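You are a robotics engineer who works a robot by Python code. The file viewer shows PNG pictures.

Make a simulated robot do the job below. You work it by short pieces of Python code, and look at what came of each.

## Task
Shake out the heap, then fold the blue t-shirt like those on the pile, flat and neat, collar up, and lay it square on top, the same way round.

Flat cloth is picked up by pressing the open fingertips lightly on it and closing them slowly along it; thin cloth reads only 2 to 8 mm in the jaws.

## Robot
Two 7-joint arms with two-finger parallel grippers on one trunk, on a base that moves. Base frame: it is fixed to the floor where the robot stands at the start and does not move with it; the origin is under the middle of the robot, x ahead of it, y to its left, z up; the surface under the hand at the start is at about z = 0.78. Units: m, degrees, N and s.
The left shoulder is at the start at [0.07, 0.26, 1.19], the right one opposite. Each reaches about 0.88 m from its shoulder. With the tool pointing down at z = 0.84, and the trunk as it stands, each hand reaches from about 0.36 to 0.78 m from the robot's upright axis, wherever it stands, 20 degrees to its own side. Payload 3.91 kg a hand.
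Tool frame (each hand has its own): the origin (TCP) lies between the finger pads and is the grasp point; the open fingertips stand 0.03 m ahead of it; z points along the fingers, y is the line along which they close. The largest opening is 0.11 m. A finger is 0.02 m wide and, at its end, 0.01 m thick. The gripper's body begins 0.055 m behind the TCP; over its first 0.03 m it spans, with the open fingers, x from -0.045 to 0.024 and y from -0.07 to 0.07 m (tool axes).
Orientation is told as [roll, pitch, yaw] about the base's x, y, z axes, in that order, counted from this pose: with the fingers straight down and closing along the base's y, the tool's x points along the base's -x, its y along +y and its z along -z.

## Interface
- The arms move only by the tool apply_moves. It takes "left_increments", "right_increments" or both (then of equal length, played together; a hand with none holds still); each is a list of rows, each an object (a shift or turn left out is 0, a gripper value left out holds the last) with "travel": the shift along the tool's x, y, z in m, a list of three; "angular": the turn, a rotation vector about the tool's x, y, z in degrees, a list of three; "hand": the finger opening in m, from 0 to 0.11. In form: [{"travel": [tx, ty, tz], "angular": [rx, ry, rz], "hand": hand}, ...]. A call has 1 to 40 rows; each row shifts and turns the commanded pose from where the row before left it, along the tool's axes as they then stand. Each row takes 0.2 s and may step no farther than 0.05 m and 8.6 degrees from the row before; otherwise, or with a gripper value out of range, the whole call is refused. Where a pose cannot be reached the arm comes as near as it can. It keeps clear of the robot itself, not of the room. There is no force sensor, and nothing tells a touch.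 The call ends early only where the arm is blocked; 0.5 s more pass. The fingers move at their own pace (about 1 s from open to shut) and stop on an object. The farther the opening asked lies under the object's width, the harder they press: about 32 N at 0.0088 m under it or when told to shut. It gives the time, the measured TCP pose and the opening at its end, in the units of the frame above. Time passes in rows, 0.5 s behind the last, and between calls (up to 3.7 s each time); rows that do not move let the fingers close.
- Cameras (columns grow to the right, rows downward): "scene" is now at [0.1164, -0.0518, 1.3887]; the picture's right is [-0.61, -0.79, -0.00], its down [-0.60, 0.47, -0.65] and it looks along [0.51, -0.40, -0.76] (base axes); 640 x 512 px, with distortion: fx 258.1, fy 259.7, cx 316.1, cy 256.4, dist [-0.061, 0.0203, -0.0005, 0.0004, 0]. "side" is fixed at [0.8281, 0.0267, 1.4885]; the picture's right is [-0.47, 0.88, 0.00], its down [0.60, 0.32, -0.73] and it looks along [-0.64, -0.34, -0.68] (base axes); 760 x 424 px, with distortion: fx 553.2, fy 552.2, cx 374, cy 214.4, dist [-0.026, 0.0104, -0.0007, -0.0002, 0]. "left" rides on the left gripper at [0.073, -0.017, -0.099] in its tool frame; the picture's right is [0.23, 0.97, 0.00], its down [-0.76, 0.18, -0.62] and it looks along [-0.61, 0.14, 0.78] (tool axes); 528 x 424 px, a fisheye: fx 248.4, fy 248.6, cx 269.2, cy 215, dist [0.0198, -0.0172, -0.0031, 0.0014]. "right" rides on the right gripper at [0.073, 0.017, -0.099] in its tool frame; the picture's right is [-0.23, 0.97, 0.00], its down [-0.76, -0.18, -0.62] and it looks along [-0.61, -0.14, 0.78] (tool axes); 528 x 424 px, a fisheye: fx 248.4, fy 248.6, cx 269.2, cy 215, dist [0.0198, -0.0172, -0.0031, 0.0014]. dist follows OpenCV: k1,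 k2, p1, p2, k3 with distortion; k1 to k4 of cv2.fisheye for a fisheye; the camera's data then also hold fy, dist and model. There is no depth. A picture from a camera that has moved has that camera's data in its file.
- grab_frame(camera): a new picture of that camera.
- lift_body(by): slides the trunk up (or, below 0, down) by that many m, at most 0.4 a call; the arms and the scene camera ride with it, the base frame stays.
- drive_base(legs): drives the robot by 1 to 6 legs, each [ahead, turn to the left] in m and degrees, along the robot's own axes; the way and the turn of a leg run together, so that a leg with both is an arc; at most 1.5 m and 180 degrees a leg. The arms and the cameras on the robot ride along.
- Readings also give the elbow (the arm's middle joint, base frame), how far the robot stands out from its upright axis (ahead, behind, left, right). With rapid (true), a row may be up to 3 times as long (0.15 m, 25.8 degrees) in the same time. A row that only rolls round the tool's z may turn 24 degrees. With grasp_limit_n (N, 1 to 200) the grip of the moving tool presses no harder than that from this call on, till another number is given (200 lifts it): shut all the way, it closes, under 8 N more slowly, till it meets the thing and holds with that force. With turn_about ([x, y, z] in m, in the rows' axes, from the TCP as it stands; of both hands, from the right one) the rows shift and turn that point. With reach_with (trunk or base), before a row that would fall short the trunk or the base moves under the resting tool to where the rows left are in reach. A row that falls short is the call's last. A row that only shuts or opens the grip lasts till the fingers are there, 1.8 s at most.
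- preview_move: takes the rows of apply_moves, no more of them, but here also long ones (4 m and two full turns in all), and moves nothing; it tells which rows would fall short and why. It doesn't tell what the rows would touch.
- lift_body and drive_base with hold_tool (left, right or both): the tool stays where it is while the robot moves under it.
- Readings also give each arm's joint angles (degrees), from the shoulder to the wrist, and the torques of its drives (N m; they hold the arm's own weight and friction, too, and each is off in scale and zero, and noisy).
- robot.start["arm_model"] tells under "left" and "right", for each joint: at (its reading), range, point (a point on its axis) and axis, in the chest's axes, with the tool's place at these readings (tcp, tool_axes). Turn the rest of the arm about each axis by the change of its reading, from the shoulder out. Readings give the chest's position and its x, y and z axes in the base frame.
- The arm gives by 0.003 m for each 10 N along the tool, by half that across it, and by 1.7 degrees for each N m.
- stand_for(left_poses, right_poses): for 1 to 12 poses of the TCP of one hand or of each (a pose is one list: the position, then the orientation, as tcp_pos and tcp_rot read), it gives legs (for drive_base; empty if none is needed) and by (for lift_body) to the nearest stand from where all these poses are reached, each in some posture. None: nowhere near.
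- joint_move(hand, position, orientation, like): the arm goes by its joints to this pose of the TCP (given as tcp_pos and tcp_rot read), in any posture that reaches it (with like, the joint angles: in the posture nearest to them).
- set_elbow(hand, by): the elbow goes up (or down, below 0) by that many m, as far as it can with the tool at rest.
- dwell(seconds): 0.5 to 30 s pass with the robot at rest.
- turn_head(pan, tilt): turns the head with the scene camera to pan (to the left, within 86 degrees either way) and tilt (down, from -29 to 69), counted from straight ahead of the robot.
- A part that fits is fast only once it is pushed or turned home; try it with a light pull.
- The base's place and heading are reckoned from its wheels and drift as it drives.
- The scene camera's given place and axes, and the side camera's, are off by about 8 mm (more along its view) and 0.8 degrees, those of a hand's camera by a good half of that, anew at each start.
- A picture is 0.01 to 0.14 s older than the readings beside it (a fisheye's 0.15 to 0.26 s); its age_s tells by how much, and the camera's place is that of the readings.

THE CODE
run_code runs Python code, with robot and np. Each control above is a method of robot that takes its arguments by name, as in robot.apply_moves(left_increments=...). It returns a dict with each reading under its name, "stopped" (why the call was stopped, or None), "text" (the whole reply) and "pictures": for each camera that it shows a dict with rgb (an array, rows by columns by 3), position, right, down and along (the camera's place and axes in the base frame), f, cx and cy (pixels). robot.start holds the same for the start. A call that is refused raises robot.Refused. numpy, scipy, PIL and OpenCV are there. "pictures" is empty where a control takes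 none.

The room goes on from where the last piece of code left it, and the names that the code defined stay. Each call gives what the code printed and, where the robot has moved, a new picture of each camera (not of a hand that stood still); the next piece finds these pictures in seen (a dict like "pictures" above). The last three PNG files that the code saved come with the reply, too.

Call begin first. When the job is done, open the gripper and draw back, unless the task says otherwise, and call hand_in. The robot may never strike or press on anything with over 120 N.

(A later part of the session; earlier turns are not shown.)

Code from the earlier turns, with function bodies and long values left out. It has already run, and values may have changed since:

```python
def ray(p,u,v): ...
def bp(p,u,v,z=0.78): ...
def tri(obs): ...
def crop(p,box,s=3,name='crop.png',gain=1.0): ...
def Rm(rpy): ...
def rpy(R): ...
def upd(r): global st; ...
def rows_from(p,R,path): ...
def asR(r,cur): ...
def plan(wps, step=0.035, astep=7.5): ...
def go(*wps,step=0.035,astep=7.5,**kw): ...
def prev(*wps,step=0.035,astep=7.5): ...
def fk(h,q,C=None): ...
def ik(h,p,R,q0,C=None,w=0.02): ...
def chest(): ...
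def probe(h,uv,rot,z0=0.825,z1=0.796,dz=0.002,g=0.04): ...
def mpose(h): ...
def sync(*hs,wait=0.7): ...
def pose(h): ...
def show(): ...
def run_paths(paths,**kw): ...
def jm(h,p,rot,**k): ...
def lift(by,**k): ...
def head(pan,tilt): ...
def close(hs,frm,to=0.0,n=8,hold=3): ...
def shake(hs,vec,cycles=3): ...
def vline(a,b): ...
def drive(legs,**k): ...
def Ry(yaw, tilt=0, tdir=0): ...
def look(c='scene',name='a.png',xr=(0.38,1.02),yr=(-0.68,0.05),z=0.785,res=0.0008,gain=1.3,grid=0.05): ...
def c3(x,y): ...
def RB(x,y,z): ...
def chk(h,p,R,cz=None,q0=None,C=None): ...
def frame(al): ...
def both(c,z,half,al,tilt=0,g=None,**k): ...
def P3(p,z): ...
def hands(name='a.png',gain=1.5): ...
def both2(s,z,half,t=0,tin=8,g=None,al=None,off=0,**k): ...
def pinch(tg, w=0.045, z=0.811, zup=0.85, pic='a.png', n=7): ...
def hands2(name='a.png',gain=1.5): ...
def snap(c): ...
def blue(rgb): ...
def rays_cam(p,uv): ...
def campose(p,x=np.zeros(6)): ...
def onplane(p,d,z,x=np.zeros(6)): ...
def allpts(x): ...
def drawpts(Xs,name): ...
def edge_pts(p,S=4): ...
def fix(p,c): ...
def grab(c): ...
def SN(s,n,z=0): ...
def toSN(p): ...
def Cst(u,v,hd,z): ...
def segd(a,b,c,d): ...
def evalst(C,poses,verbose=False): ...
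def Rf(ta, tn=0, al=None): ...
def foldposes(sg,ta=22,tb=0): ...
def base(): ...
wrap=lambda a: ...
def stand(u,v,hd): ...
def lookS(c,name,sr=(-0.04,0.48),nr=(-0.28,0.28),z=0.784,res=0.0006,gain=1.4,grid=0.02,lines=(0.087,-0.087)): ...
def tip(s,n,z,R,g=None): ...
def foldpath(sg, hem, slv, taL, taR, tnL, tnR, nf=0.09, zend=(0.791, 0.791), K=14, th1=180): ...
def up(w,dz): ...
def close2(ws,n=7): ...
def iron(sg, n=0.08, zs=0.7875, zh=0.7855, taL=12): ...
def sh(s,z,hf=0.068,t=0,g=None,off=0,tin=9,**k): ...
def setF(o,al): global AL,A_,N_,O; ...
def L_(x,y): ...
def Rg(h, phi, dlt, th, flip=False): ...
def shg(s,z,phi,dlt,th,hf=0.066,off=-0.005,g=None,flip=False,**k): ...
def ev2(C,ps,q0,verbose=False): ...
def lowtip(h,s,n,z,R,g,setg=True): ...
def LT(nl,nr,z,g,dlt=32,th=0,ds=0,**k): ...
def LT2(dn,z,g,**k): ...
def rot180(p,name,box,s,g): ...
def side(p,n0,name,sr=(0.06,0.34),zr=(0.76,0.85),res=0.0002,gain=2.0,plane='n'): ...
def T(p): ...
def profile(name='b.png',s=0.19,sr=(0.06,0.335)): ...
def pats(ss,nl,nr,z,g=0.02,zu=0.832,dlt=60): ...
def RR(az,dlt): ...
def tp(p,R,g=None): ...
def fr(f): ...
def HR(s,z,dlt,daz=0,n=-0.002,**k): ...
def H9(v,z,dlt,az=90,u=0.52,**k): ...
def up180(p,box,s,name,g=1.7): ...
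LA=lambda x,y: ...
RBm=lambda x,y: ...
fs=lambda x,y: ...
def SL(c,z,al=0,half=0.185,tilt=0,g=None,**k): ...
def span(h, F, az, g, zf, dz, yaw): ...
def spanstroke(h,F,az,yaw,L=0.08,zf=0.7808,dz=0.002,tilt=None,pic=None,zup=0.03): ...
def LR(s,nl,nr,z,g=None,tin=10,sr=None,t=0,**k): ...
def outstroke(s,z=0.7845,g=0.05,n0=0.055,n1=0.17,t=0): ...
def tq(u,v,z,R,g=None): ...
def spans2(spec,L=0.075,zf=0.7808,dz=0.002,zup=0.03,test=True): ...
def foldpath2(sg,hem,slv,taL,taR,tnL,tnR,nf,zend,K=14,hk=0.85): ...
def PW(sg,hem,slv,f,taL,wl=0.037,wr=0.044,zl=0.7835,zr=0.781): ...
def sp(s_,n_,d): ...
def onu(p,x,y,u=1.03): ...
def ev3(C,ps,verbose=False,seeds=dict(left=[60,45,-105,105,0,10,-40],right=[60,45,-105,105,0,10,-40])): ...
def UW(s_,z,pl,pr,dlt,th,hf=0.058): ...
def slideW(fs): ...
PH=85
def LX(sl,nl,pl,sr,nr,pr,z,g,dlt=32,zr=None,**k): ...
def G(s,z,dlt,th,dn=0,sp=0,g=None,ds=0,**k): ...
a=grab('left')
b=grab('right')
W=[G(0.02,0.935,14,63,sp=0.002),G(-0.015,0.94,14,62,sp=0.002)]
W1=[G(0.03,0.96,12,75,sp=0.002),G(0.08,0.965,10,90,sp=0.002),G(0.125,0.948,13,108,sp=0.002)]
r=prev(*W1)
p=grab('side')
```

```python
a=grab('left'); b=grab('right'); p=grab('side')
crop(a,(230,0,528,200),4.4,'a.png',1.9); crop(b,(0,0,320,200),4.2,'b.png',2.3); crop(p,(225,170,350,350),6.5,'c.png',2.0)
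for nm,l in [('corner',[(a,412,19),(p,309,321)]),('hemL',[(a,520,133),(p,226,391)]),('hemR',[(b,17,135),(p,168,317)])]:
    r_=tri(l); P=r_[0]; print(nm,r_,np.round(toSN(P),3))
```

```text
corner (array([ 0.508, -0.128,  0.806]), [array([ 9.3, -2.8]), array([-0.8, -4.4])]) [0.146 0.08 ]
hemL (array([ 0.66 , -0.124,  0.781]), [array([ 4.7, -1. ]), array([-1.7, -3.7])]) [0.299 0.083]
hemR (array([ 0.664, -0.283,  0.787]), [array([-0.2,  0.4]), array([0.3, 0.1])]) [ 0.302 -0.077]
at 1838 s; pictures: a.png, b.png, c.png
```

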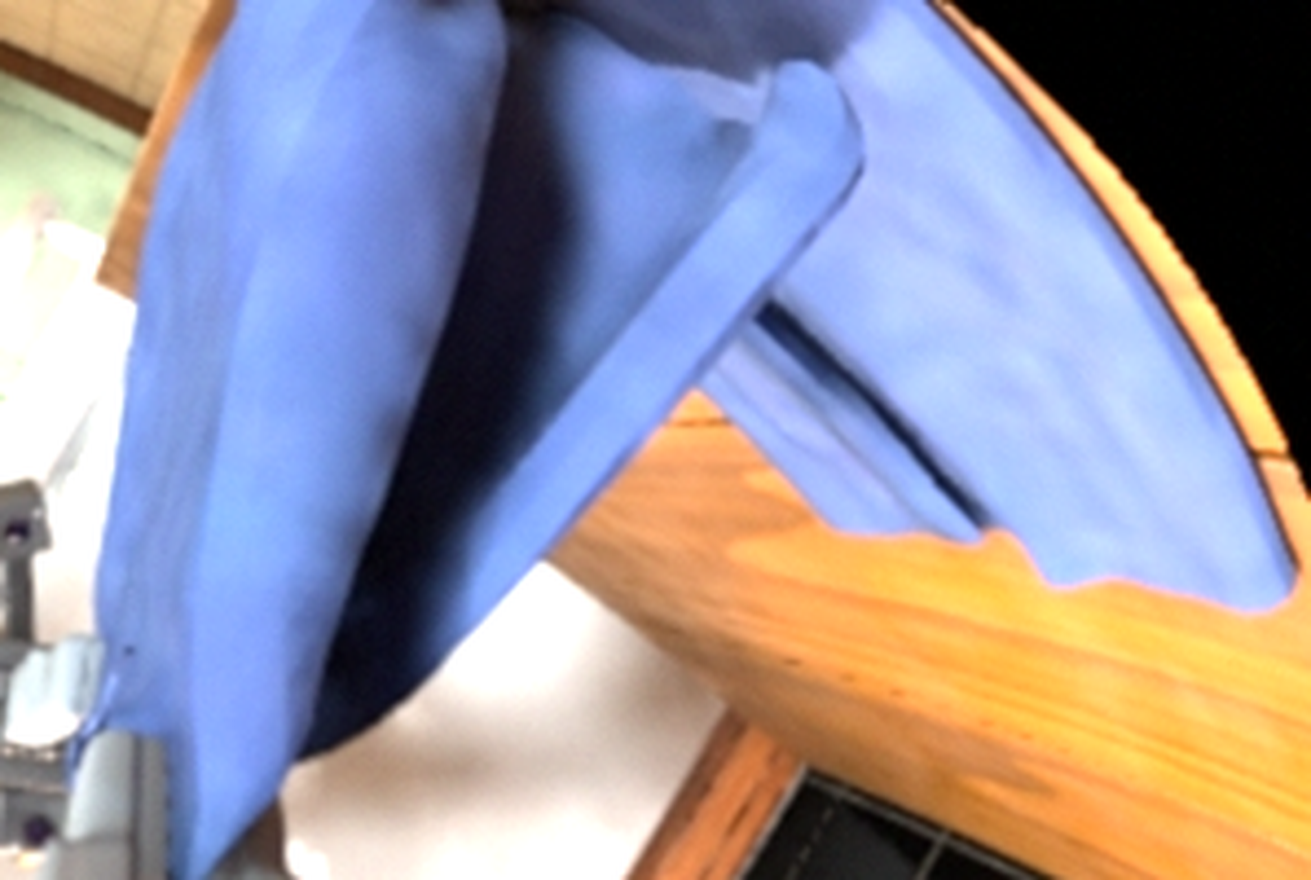

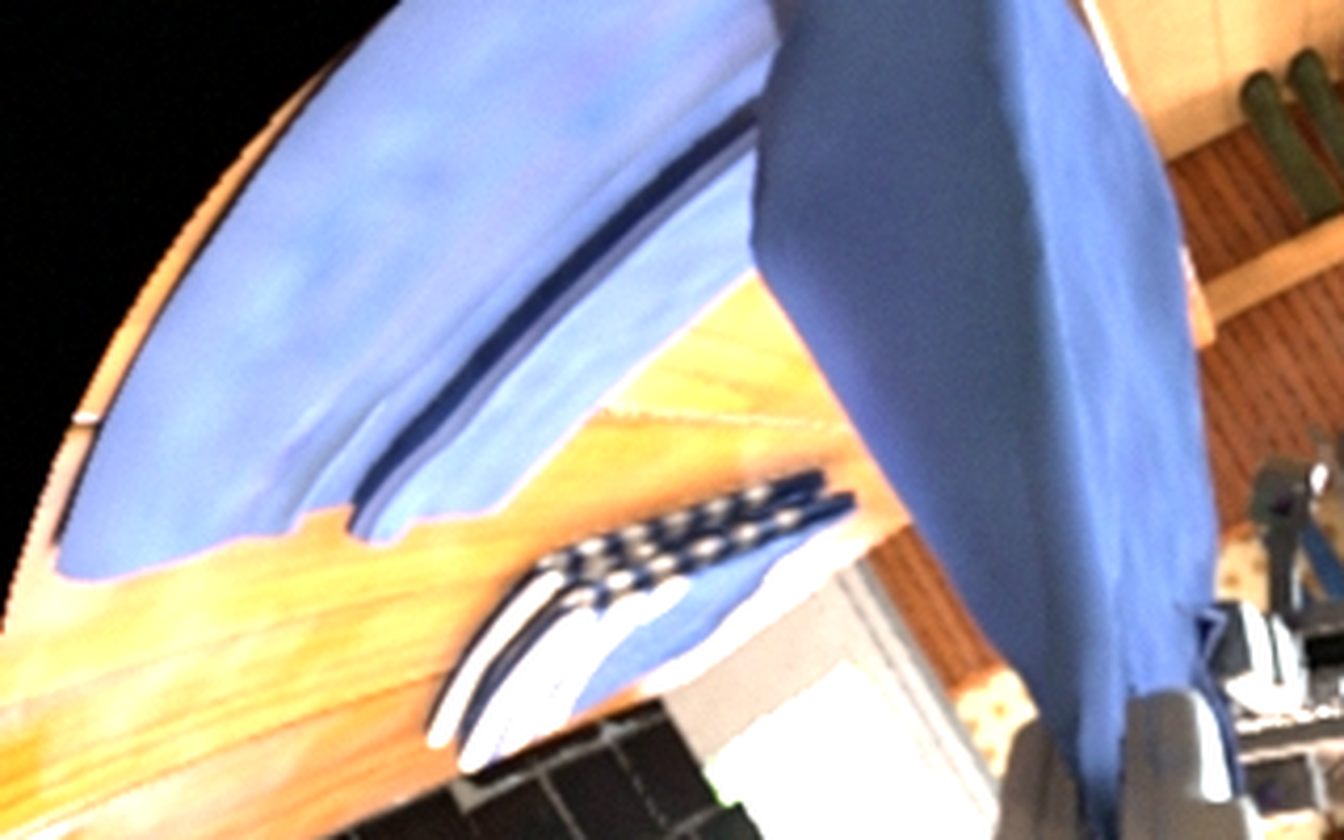

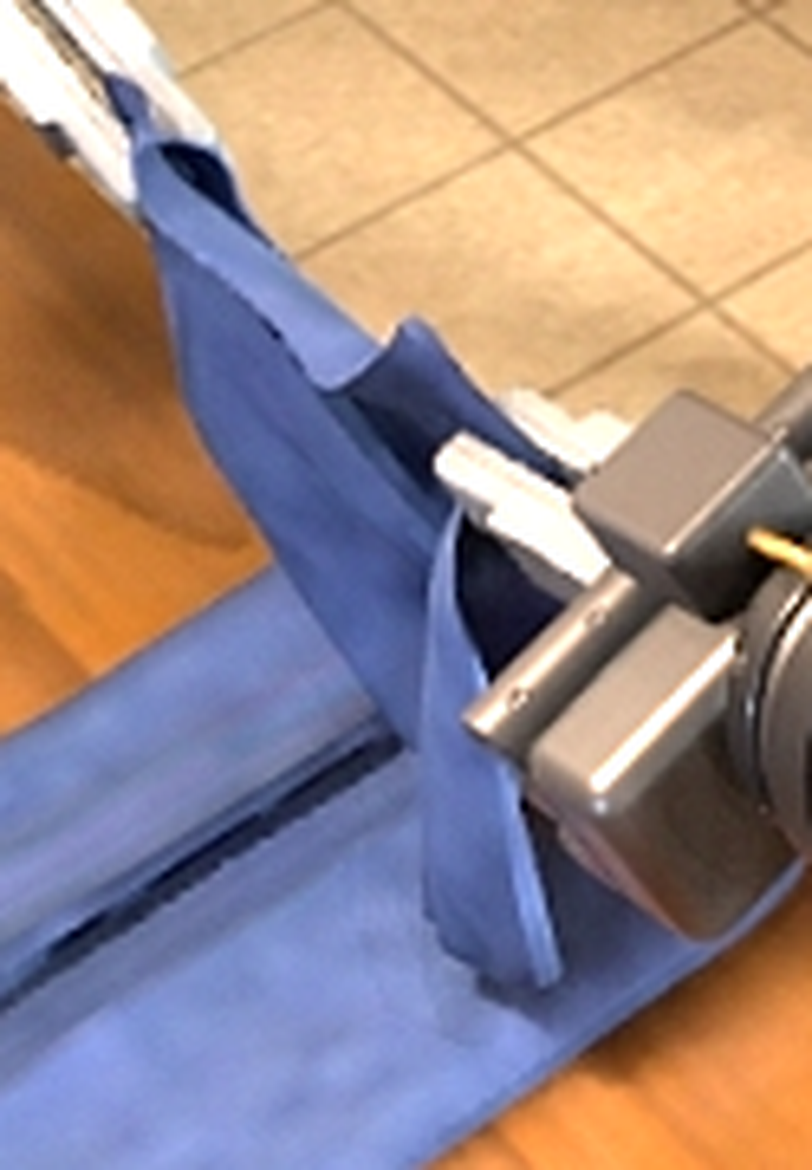

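```python
W=[G(0.158,0.922,17,122,sp=0.002),G(0.195,0.885,23,138,sp=0.002),G(0.225,0.85,28,156,sp=0.003)]
r=prev(*W)
go(*W[:2],step=0.012,astep=6); show()
p=grab('side'); crop(p,(150,190,370,404),5,'a.png',1.8)
go(W[2],G(0.246,0.828,32,168,sp=0.003),G(0.26,0.808,36,180,sp=0.003),dict(left=(None,),n=2),step=0.008,astep=5); show()
lookS('scene','b.png',sr=(0.04,0.38),nr=(-0.17,0.2),res=0.0004,z=0.80)
hands('c.png',1.9)
```

```text
every row is in reach
left [ 0.559 -0.129  0.897] [-56.2 -36.8 -24.9] err [ 2.3 -3.6 -1.6] w 0.004 q [ 63  32 -80  82 -38  27  93] elb [0.37 0.25 1.08]
right [ 0.561 -0.297  0.897] [ 56.7 -36.7  25.6] err [ 0.2 -1.1 -0.9] w 0.004 q [ 64  35 -81  78 -41  34  89] elb [ 0.36 -0.64  1.09]
t 1840.3 chest [ 0.001 -0.187  1.228]
left [ 0.623 -0.128  0.823] [-53.9  -0.3  -4.9] err [ 0.5 -2.1 -2.4] w 0.0038 q [ 66  16 -84  45 -52  34 115] elb [0.42 0.14 1.08]
right [ 0.626 -0.293  0.823] [54.1 -0.2  5.2] err [-0.2  0.5 -2.2] w 0.004 q [ 68  17 -87  40 -54  41 110] elb [ 0.41 -0.53  1.09]
t 1843.8 chest [ 0.001 -0.187  1.228]
at 1844 s; pictures: scene, right, left, side, a.png, b.png, c.png
```

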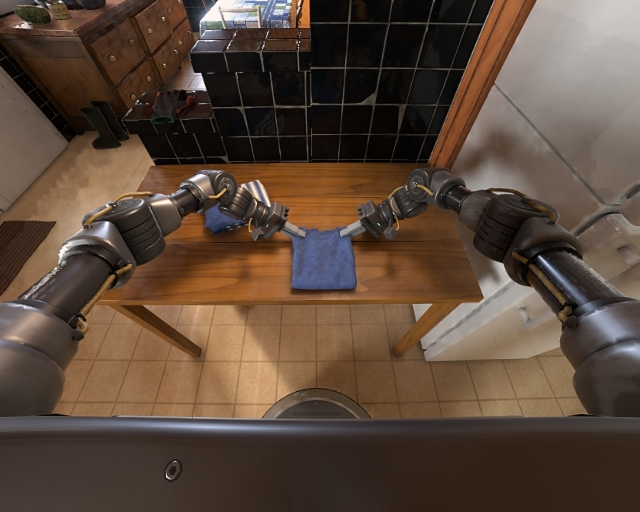

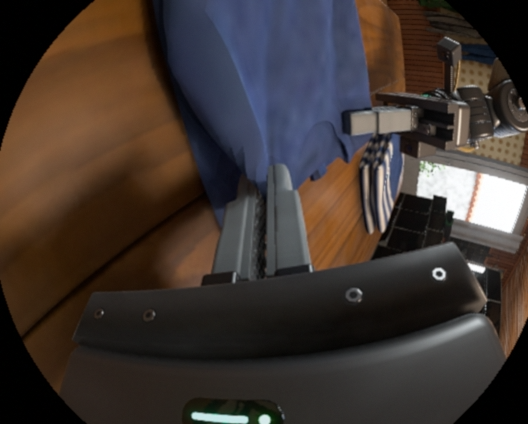

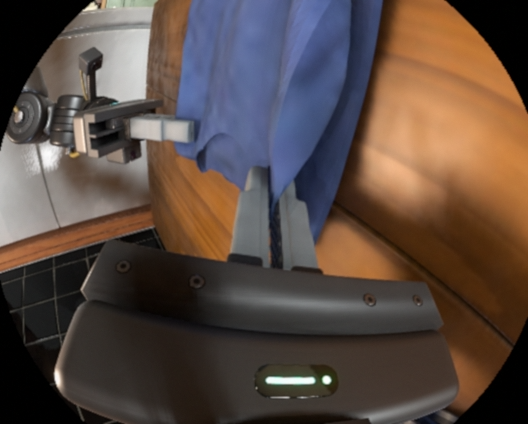

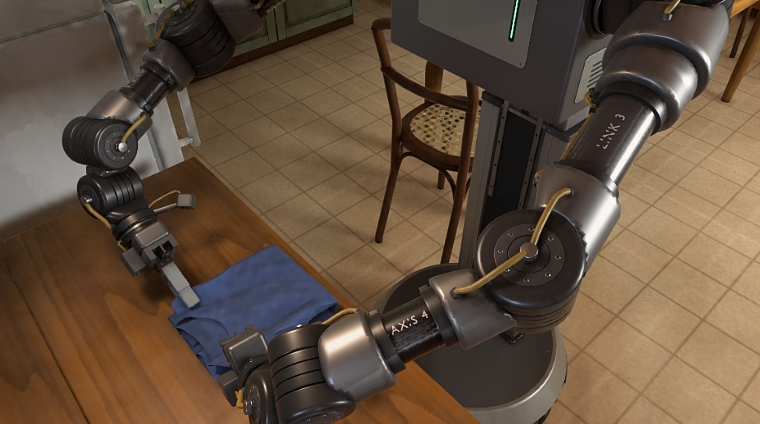

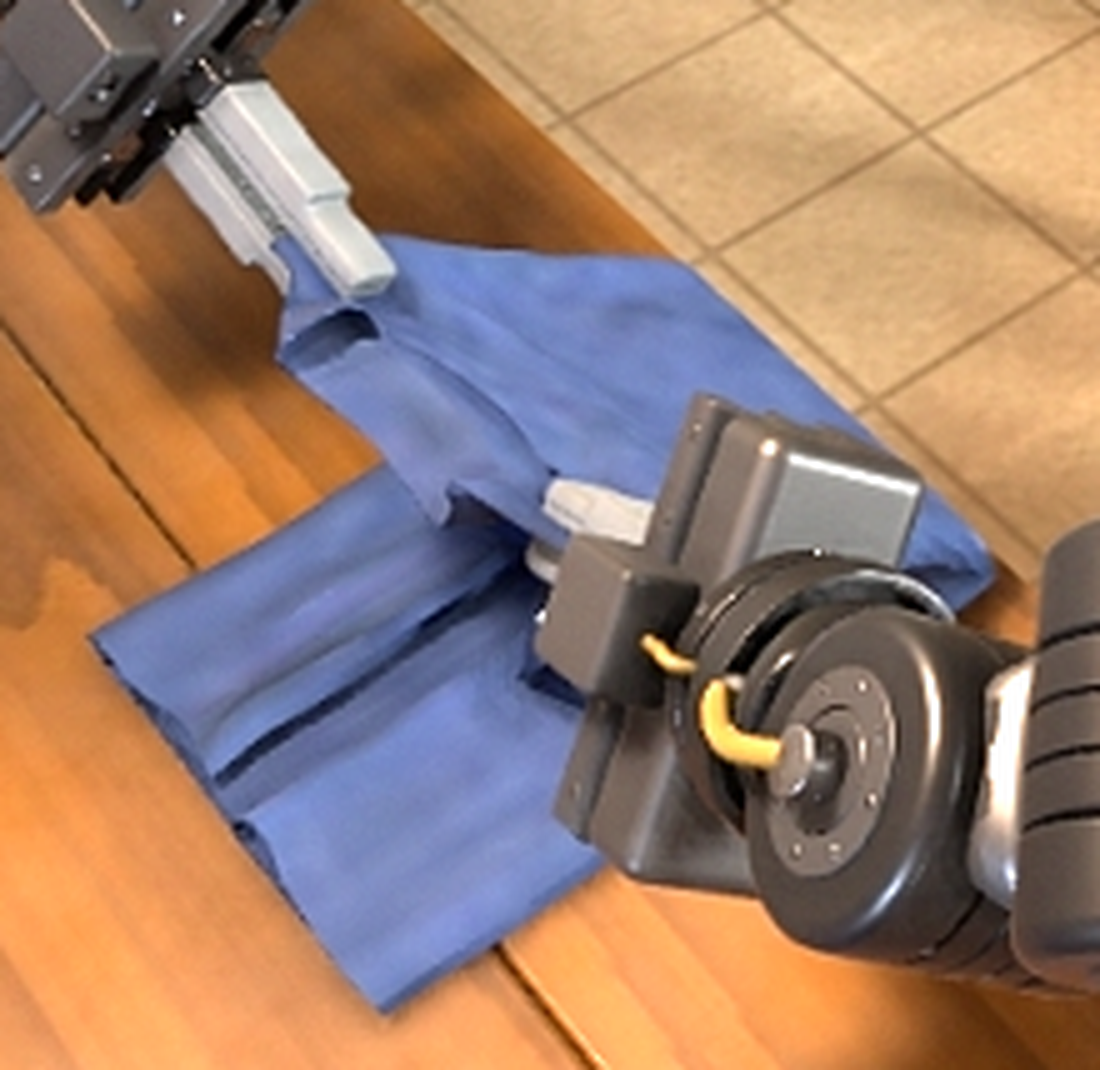

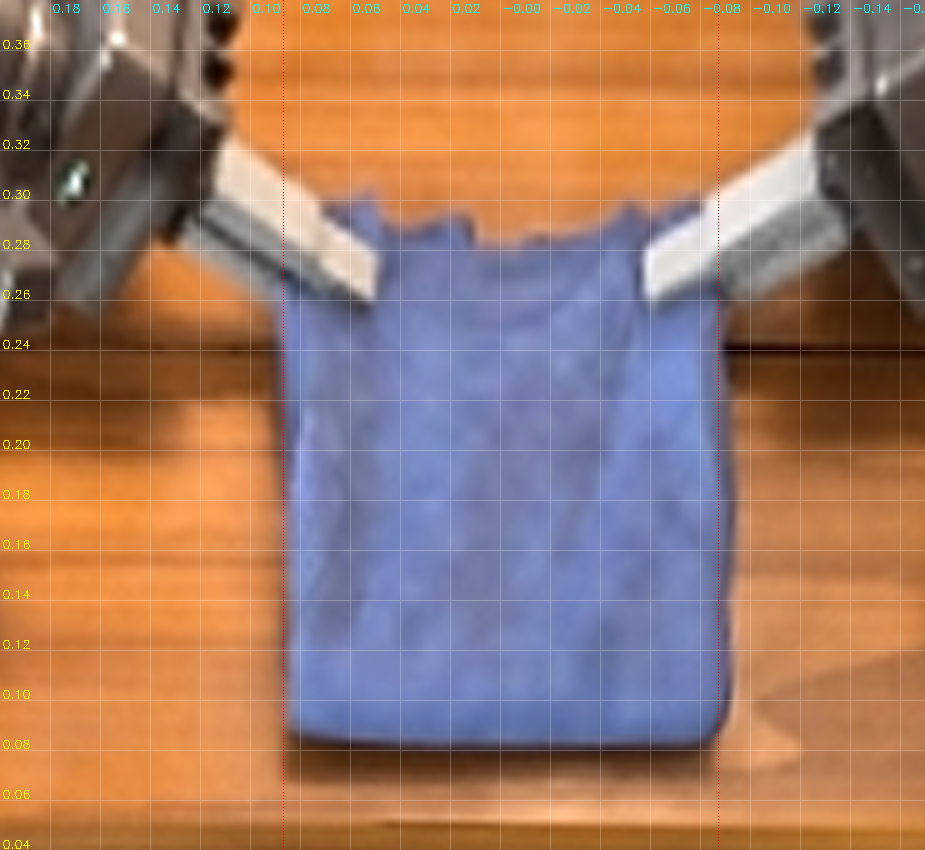

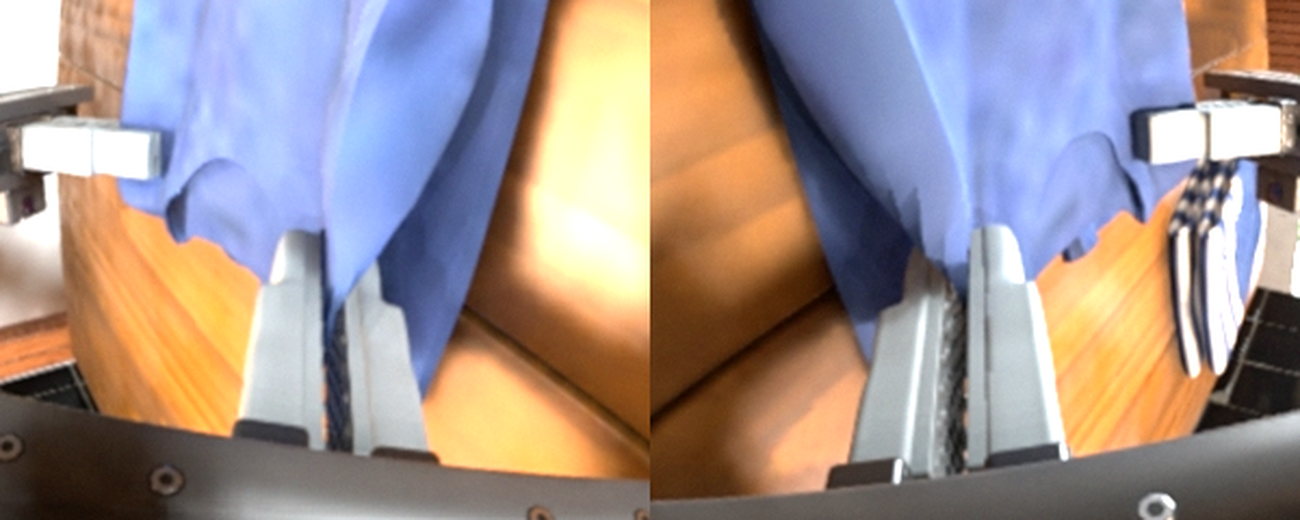

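```python
a=grab('left'); b=grab('right'); print(toSN(a['position']),a['position'][2],toSN(b['position']),b['position'][2])
crop(a,(130,0,420,260),4.5,'a.png',2.0); crop(b,(120,0,410,260),4.5,'b.png',2.0)
p=grab('side'); crop(p,(150,230,370,404),6,'c.png',1.9)
```

```text
[0.191 0.157] 0.8966066756852041 [ 0.198 -0.155] 0.8892889654798892
at 1844 s; pictures: a.png, b.png, c.png
```

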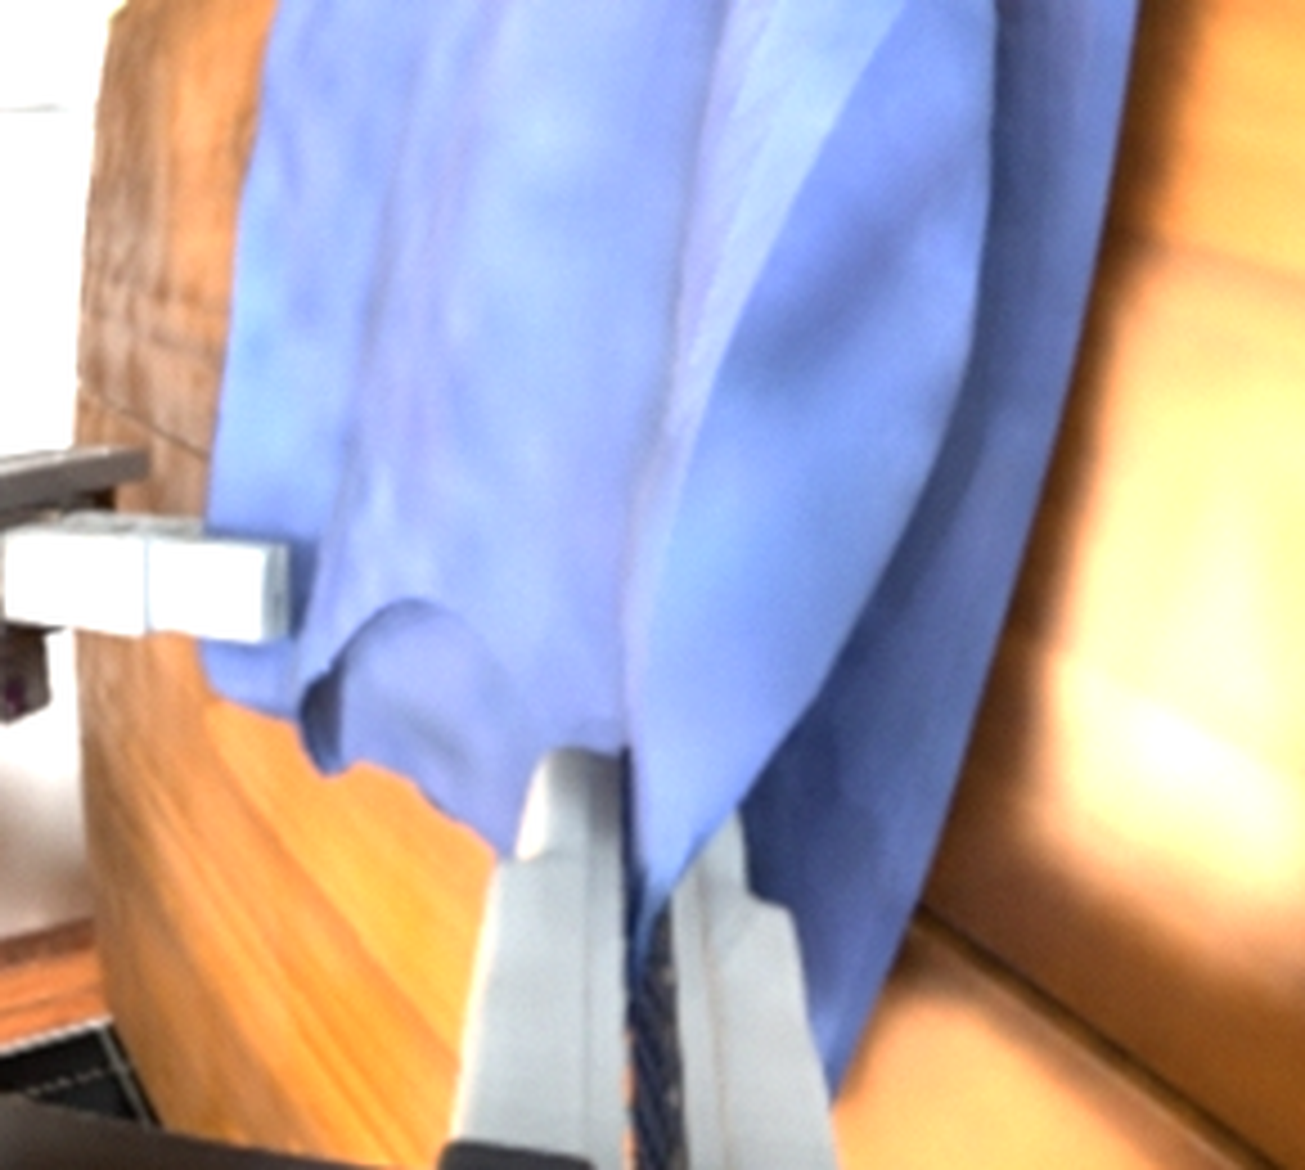

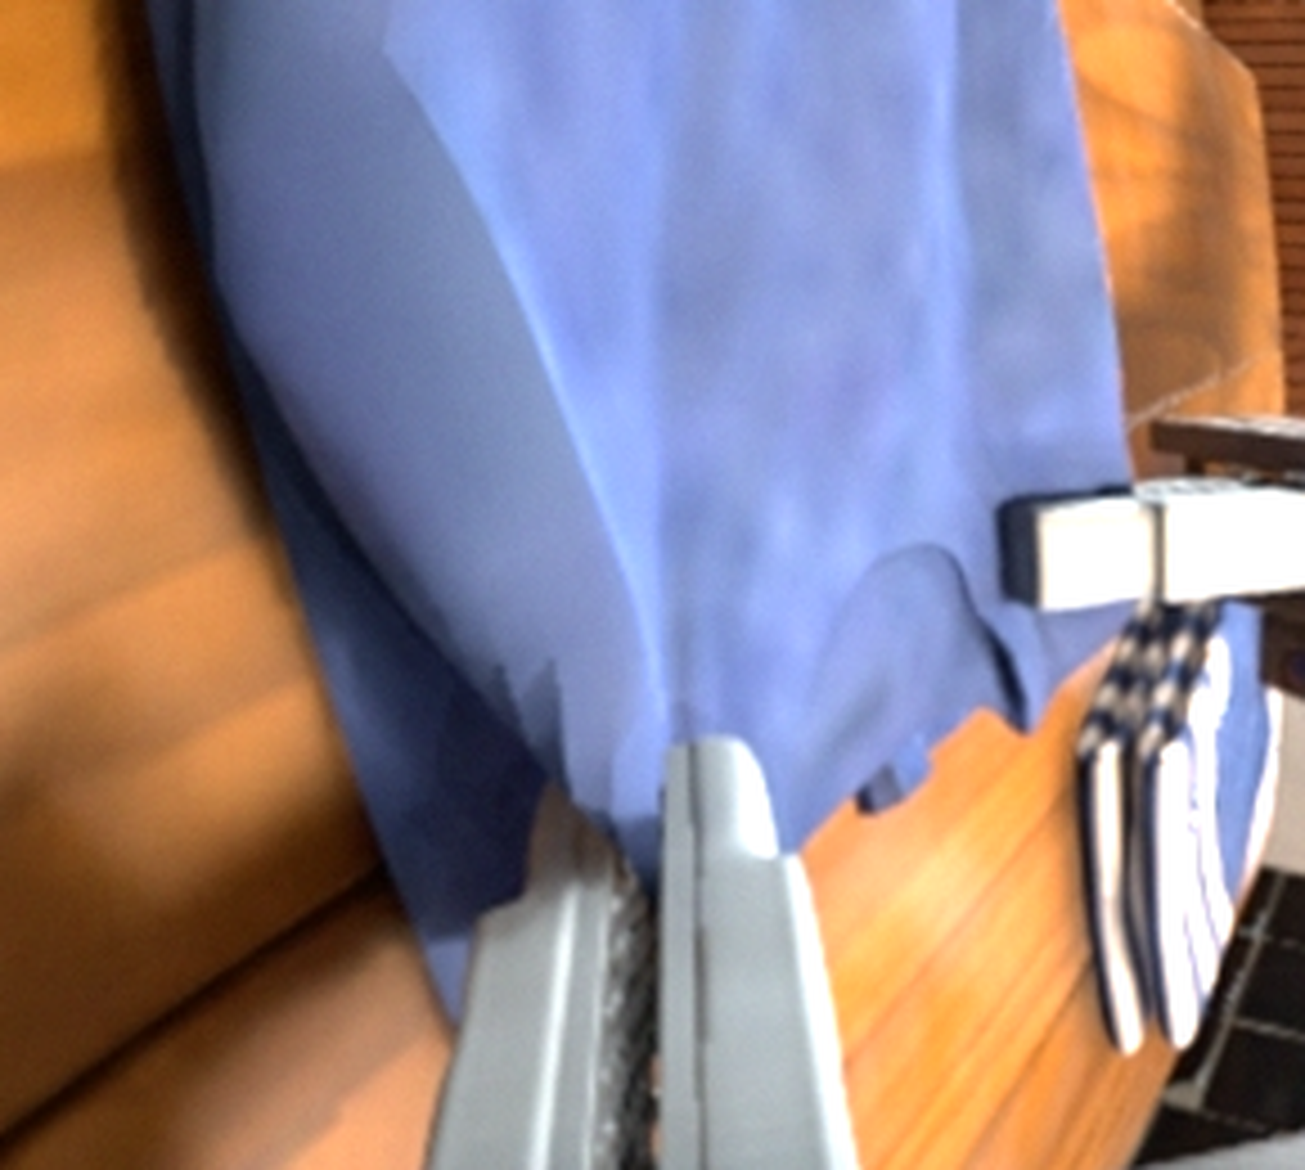

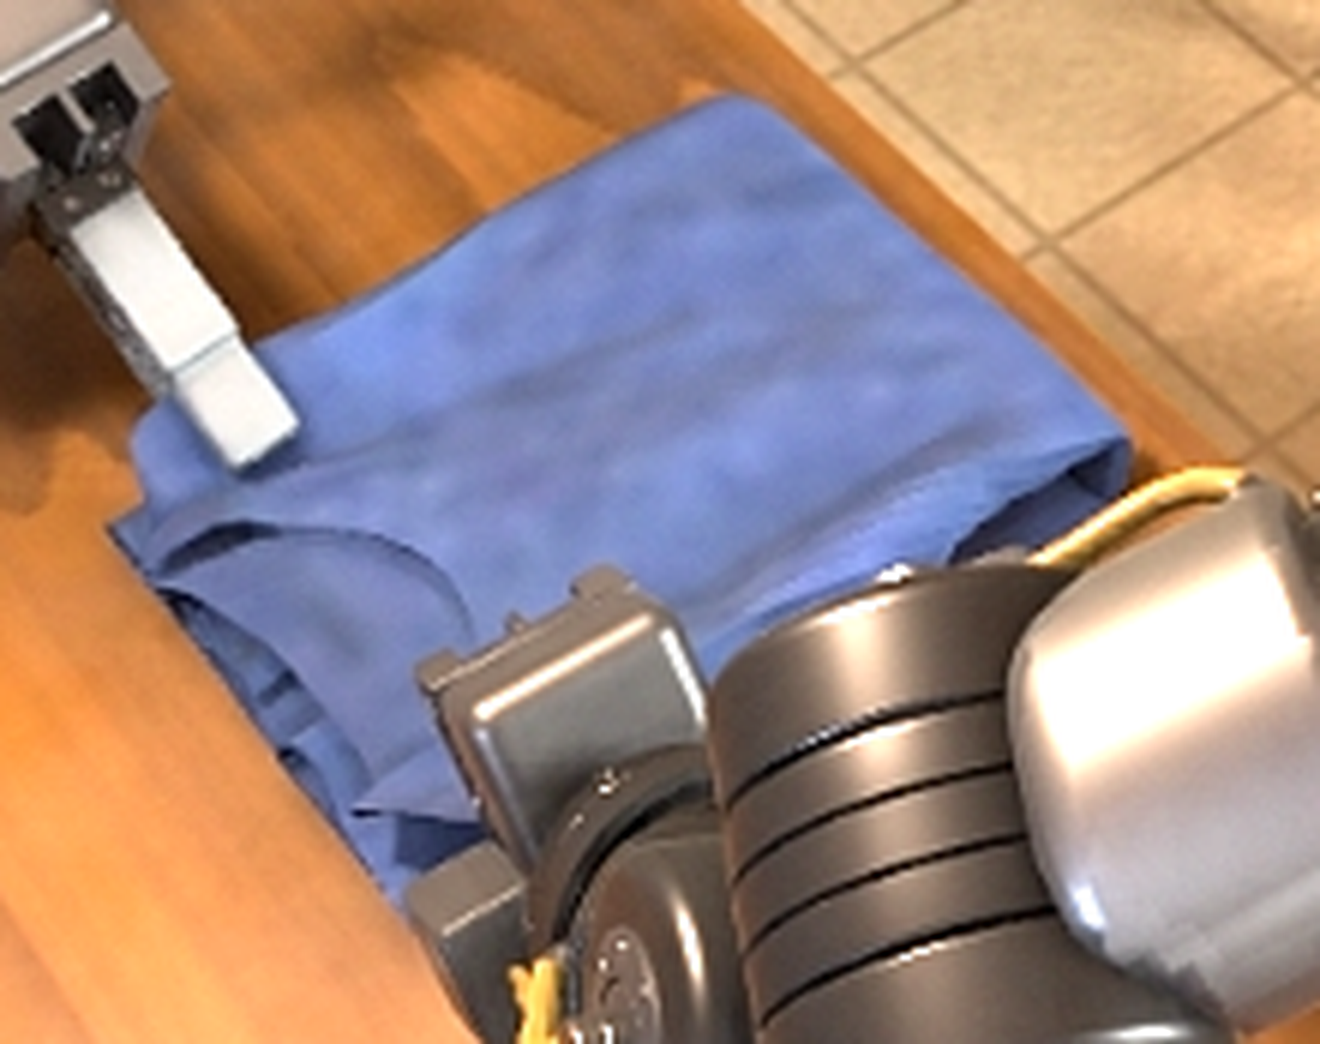

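```python
w=G(0.26,0.807,55,180,sp=0.003)
r=prev(w)
go(w,astep=5); show()
r=drive([[0.065,0]],hold_tool='both'); print(r['stopped'],base()); show()
W=[G(0.26,0.7945,55,180,sp=0.003,step=0.005),dict(left=(None,),n=1),G(0.325,0.7945,55,180,sp=0.003,dn=-0.005,step=0.008),dict(left=(None,),n=1)]
r=prev(*W)
if 'short' not in r['text']:
    go(*W); show()
lookS('scene','b.png',sr=(0.04,0.46),nr=(-0.17,0.25),res=0.0005,z=0.80)
p=grab('side'); crop(p,(60,200,370,424),4.5,'c.png',1.7)
```

```text
every row is in reach
left [ 0.622 -0.136  0.83 ] [-34.9  -0.2  -4.6] err [-0.2 -3.  -1.8] w 0.0038 q [ 72  13 -88  53 -58  17 125] elb [0.43 0.13 1.11]
right [ 0.627 -0.286  0.829] [35.1  0.1  5.2] err [ 1.7  0.5 -2.7] w 0.004 q [ 73  16 -90  51 -59  21 120] elb [ 0.43 -0.52  1.12]
t 1845.1 chest [ 0.001 -0.187  1.227]
None (np.float64(0.06225988084451352), np.float64(-0.18565313689034987), -0.8000000000000007)
left [ 0.621 -0.137  0.83 ] [-34.9  -0.2  -4.5] err [0. 0. 0.] w 0.0038 q [ 67  22 -83  77 -58   4 134] elb [0.47 0.19 1.09]
right [ 0.625 -0.286  0.83 ] [35.2  0.1  5.1] err [0. 0. 0.] w 0.004 q [ 68  26 -83  76 -59   9 130] elb [ 0.46 -0.59  1.1 ]
t 1848.7 chest [ 0.063 -0.187  1.226]
every row is in reach
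left [ 0.688 -0.14   0.819] [-35.1   0.   -4.6] err [ 1.4 -2.   0. ] w 0.0039 q [ 71  12 -87  49 -58  17 122] elb [0.49 0.12 1.11]
right [ 0.687 -0.292  0.819] [35.   0.1  5.7] err [-2.8 -1.1 -0.2] w 0.004 q [ 72  15 -89  48 -60  22 117] elb [ 0.49 -0.52  1.11]
t 1852.2 chest [ 0.064 -0.187  1.228]
at 1852 s; pictures: scene, right, left, side, b.png, c.png
```

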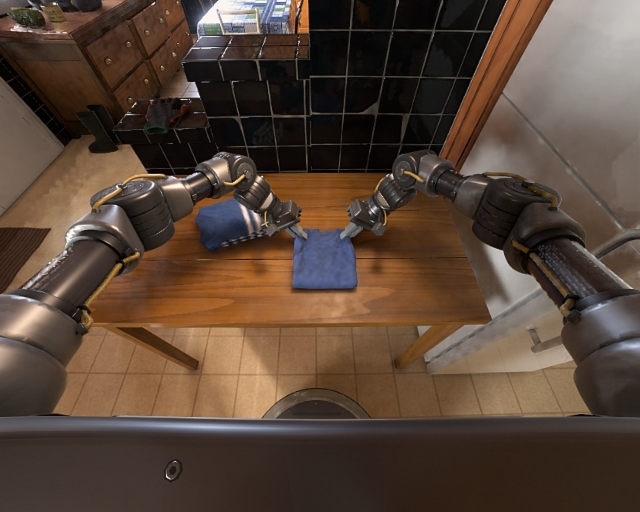

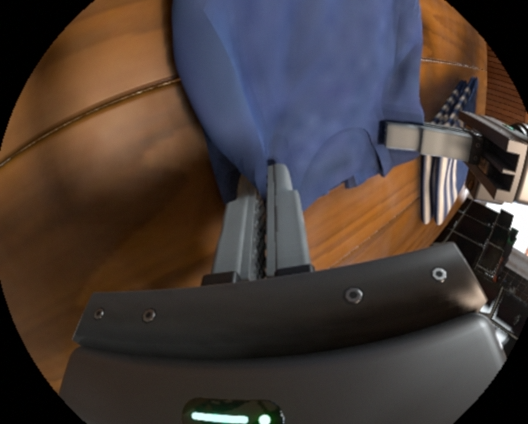

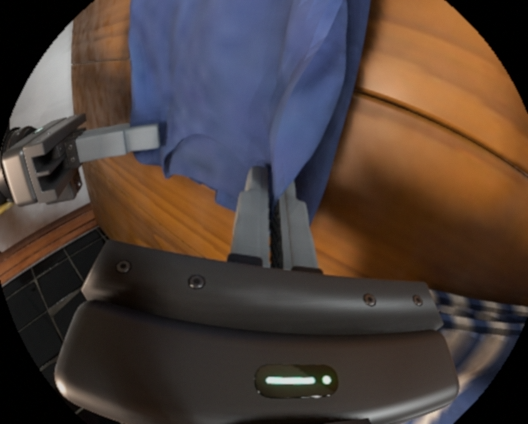

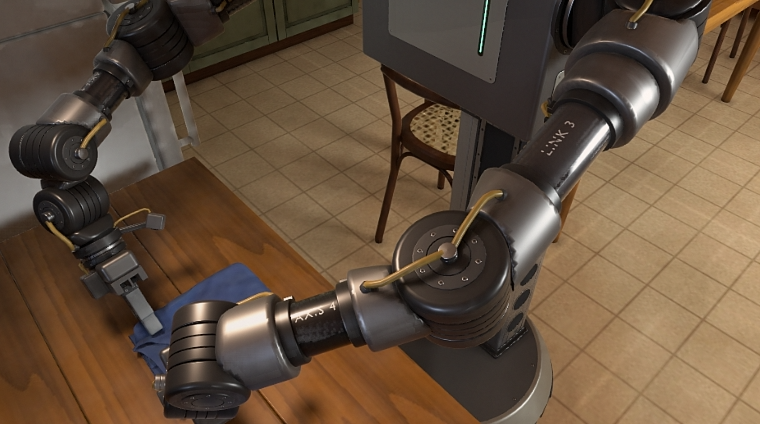

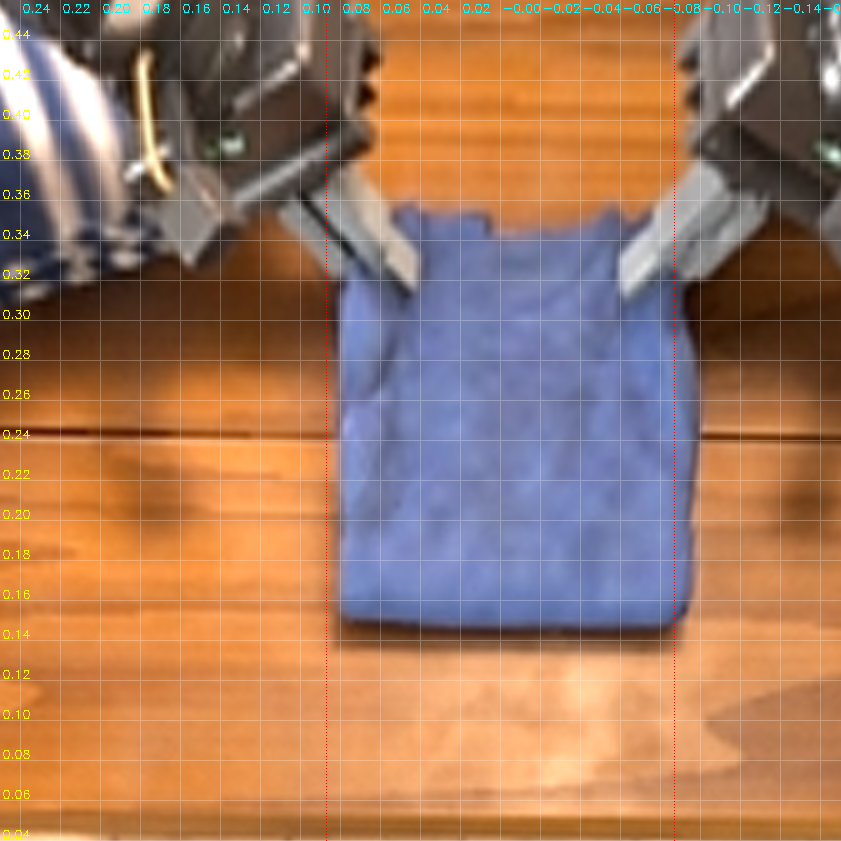

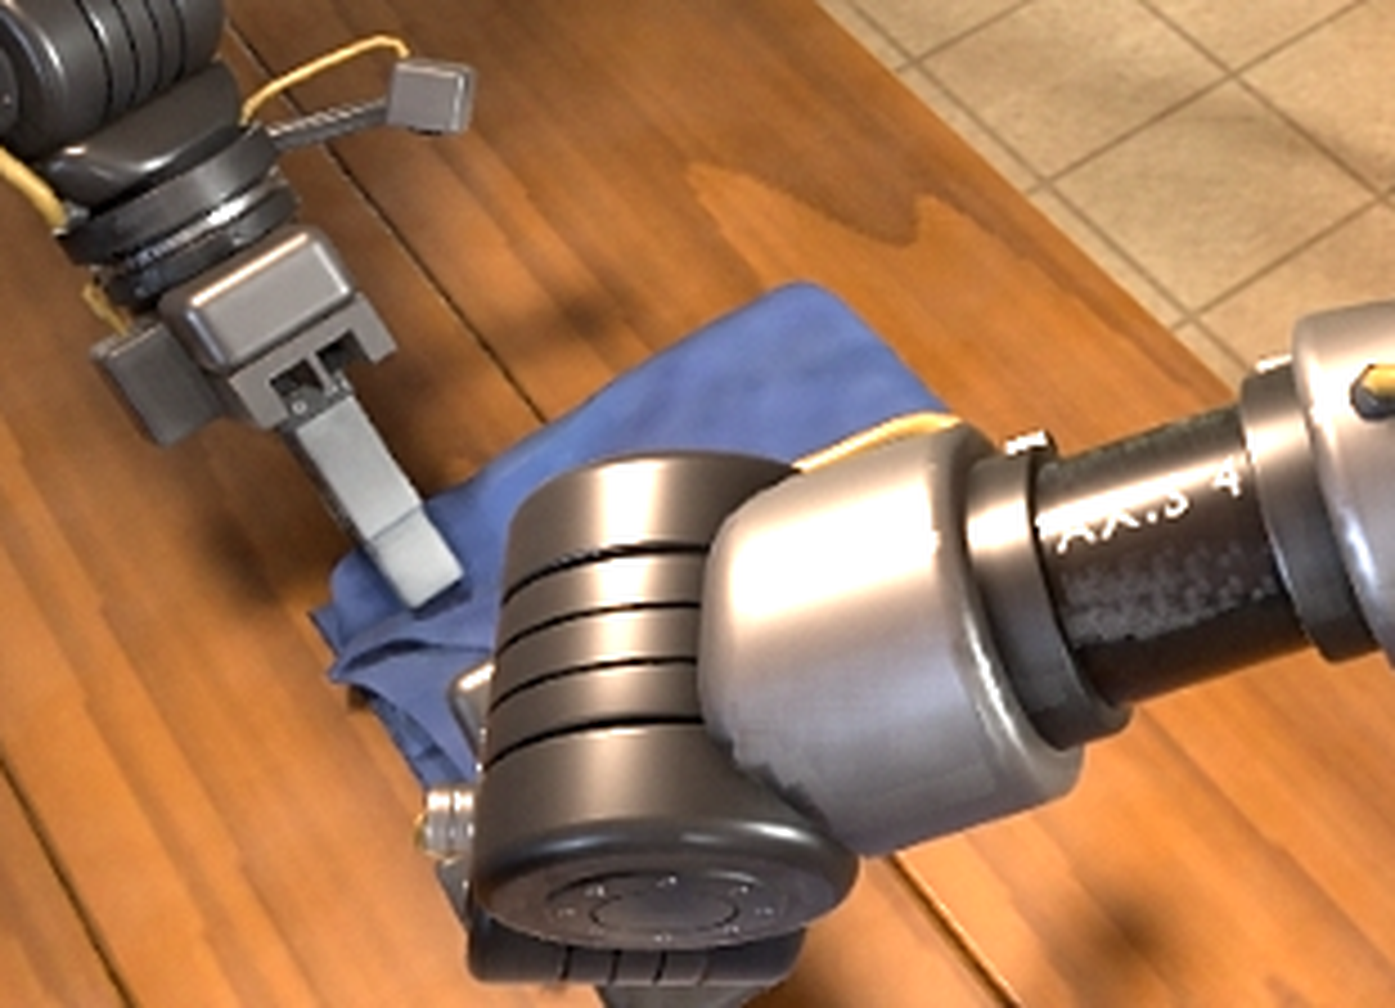

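```python
go(G(0.325,0.803,58,180,sp=0.003,dn=-0.005,step=0.005))
r=drive([[0.07,0]],hold_tool='both'); print(r['stopped'],base()); show()
W=[G(0.325,0.7942,58,180,sp=0.003,dn=-0.005,step=0.005),dict(left=(None,),n=1),G(0.392,0.7942,58,180,sp=0.003,dn=-0.012,step=0.008),dict(left=(None,),n=1),G(0.392,0.815,58,180,sp=0.003,dn=-0.012,step=0.007)]
r=prev(*W)
if 'short' not in r['text']:
    go(*W); show()
lookS('scene','b.png',sr=(0.1,0.52),nr=(-0.17,0.3),res=0.0005,z=0.80)
```

```text
None (np.float64(0.13307806777797523), np.float64(-0.1891751248882385), -0.3000000000000007)
left [ 0.688 -0.138  0.828] [-32.1   0.1  -4.5] err [0. 0. 0.] w 0.0039 q [ 68  21 -83  78 -60   2 136] elb [0.55 0.18 1.09]
right [ 0.692 -0.289  0.826] [32.1  0.1  5.7] err [0. 0. 0.] w 0.004 q [ 68  25 -84  77 -60   6 131] elb [ 0.54 -0.58  1.1 ]
t 1856.3 chest [ 0.135 -0.189  1.226]
every row is in reach
left [ 0.754 -0.145  0.841] [-32.1   0.1  -4.5] err [ 0.7 -0.2  0.9] w 0.0039 q [ 73  12 -85  55 -62  12 126] elb [0.57 0.12 1.12]
right [ 0.754 -0.296  0.84 ] [32.1  0.1  5.7] err [-3.2 -0.6 -0.4] w 0.004 q [ 74  18 -87  55 -63  16 121] elb [ 0.56 -0.54  1.12]
t 1860.0 chest [ 0.135 -0.188  1.226]
at 1860 s; pictures: scene, right, left, side, b.png
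```

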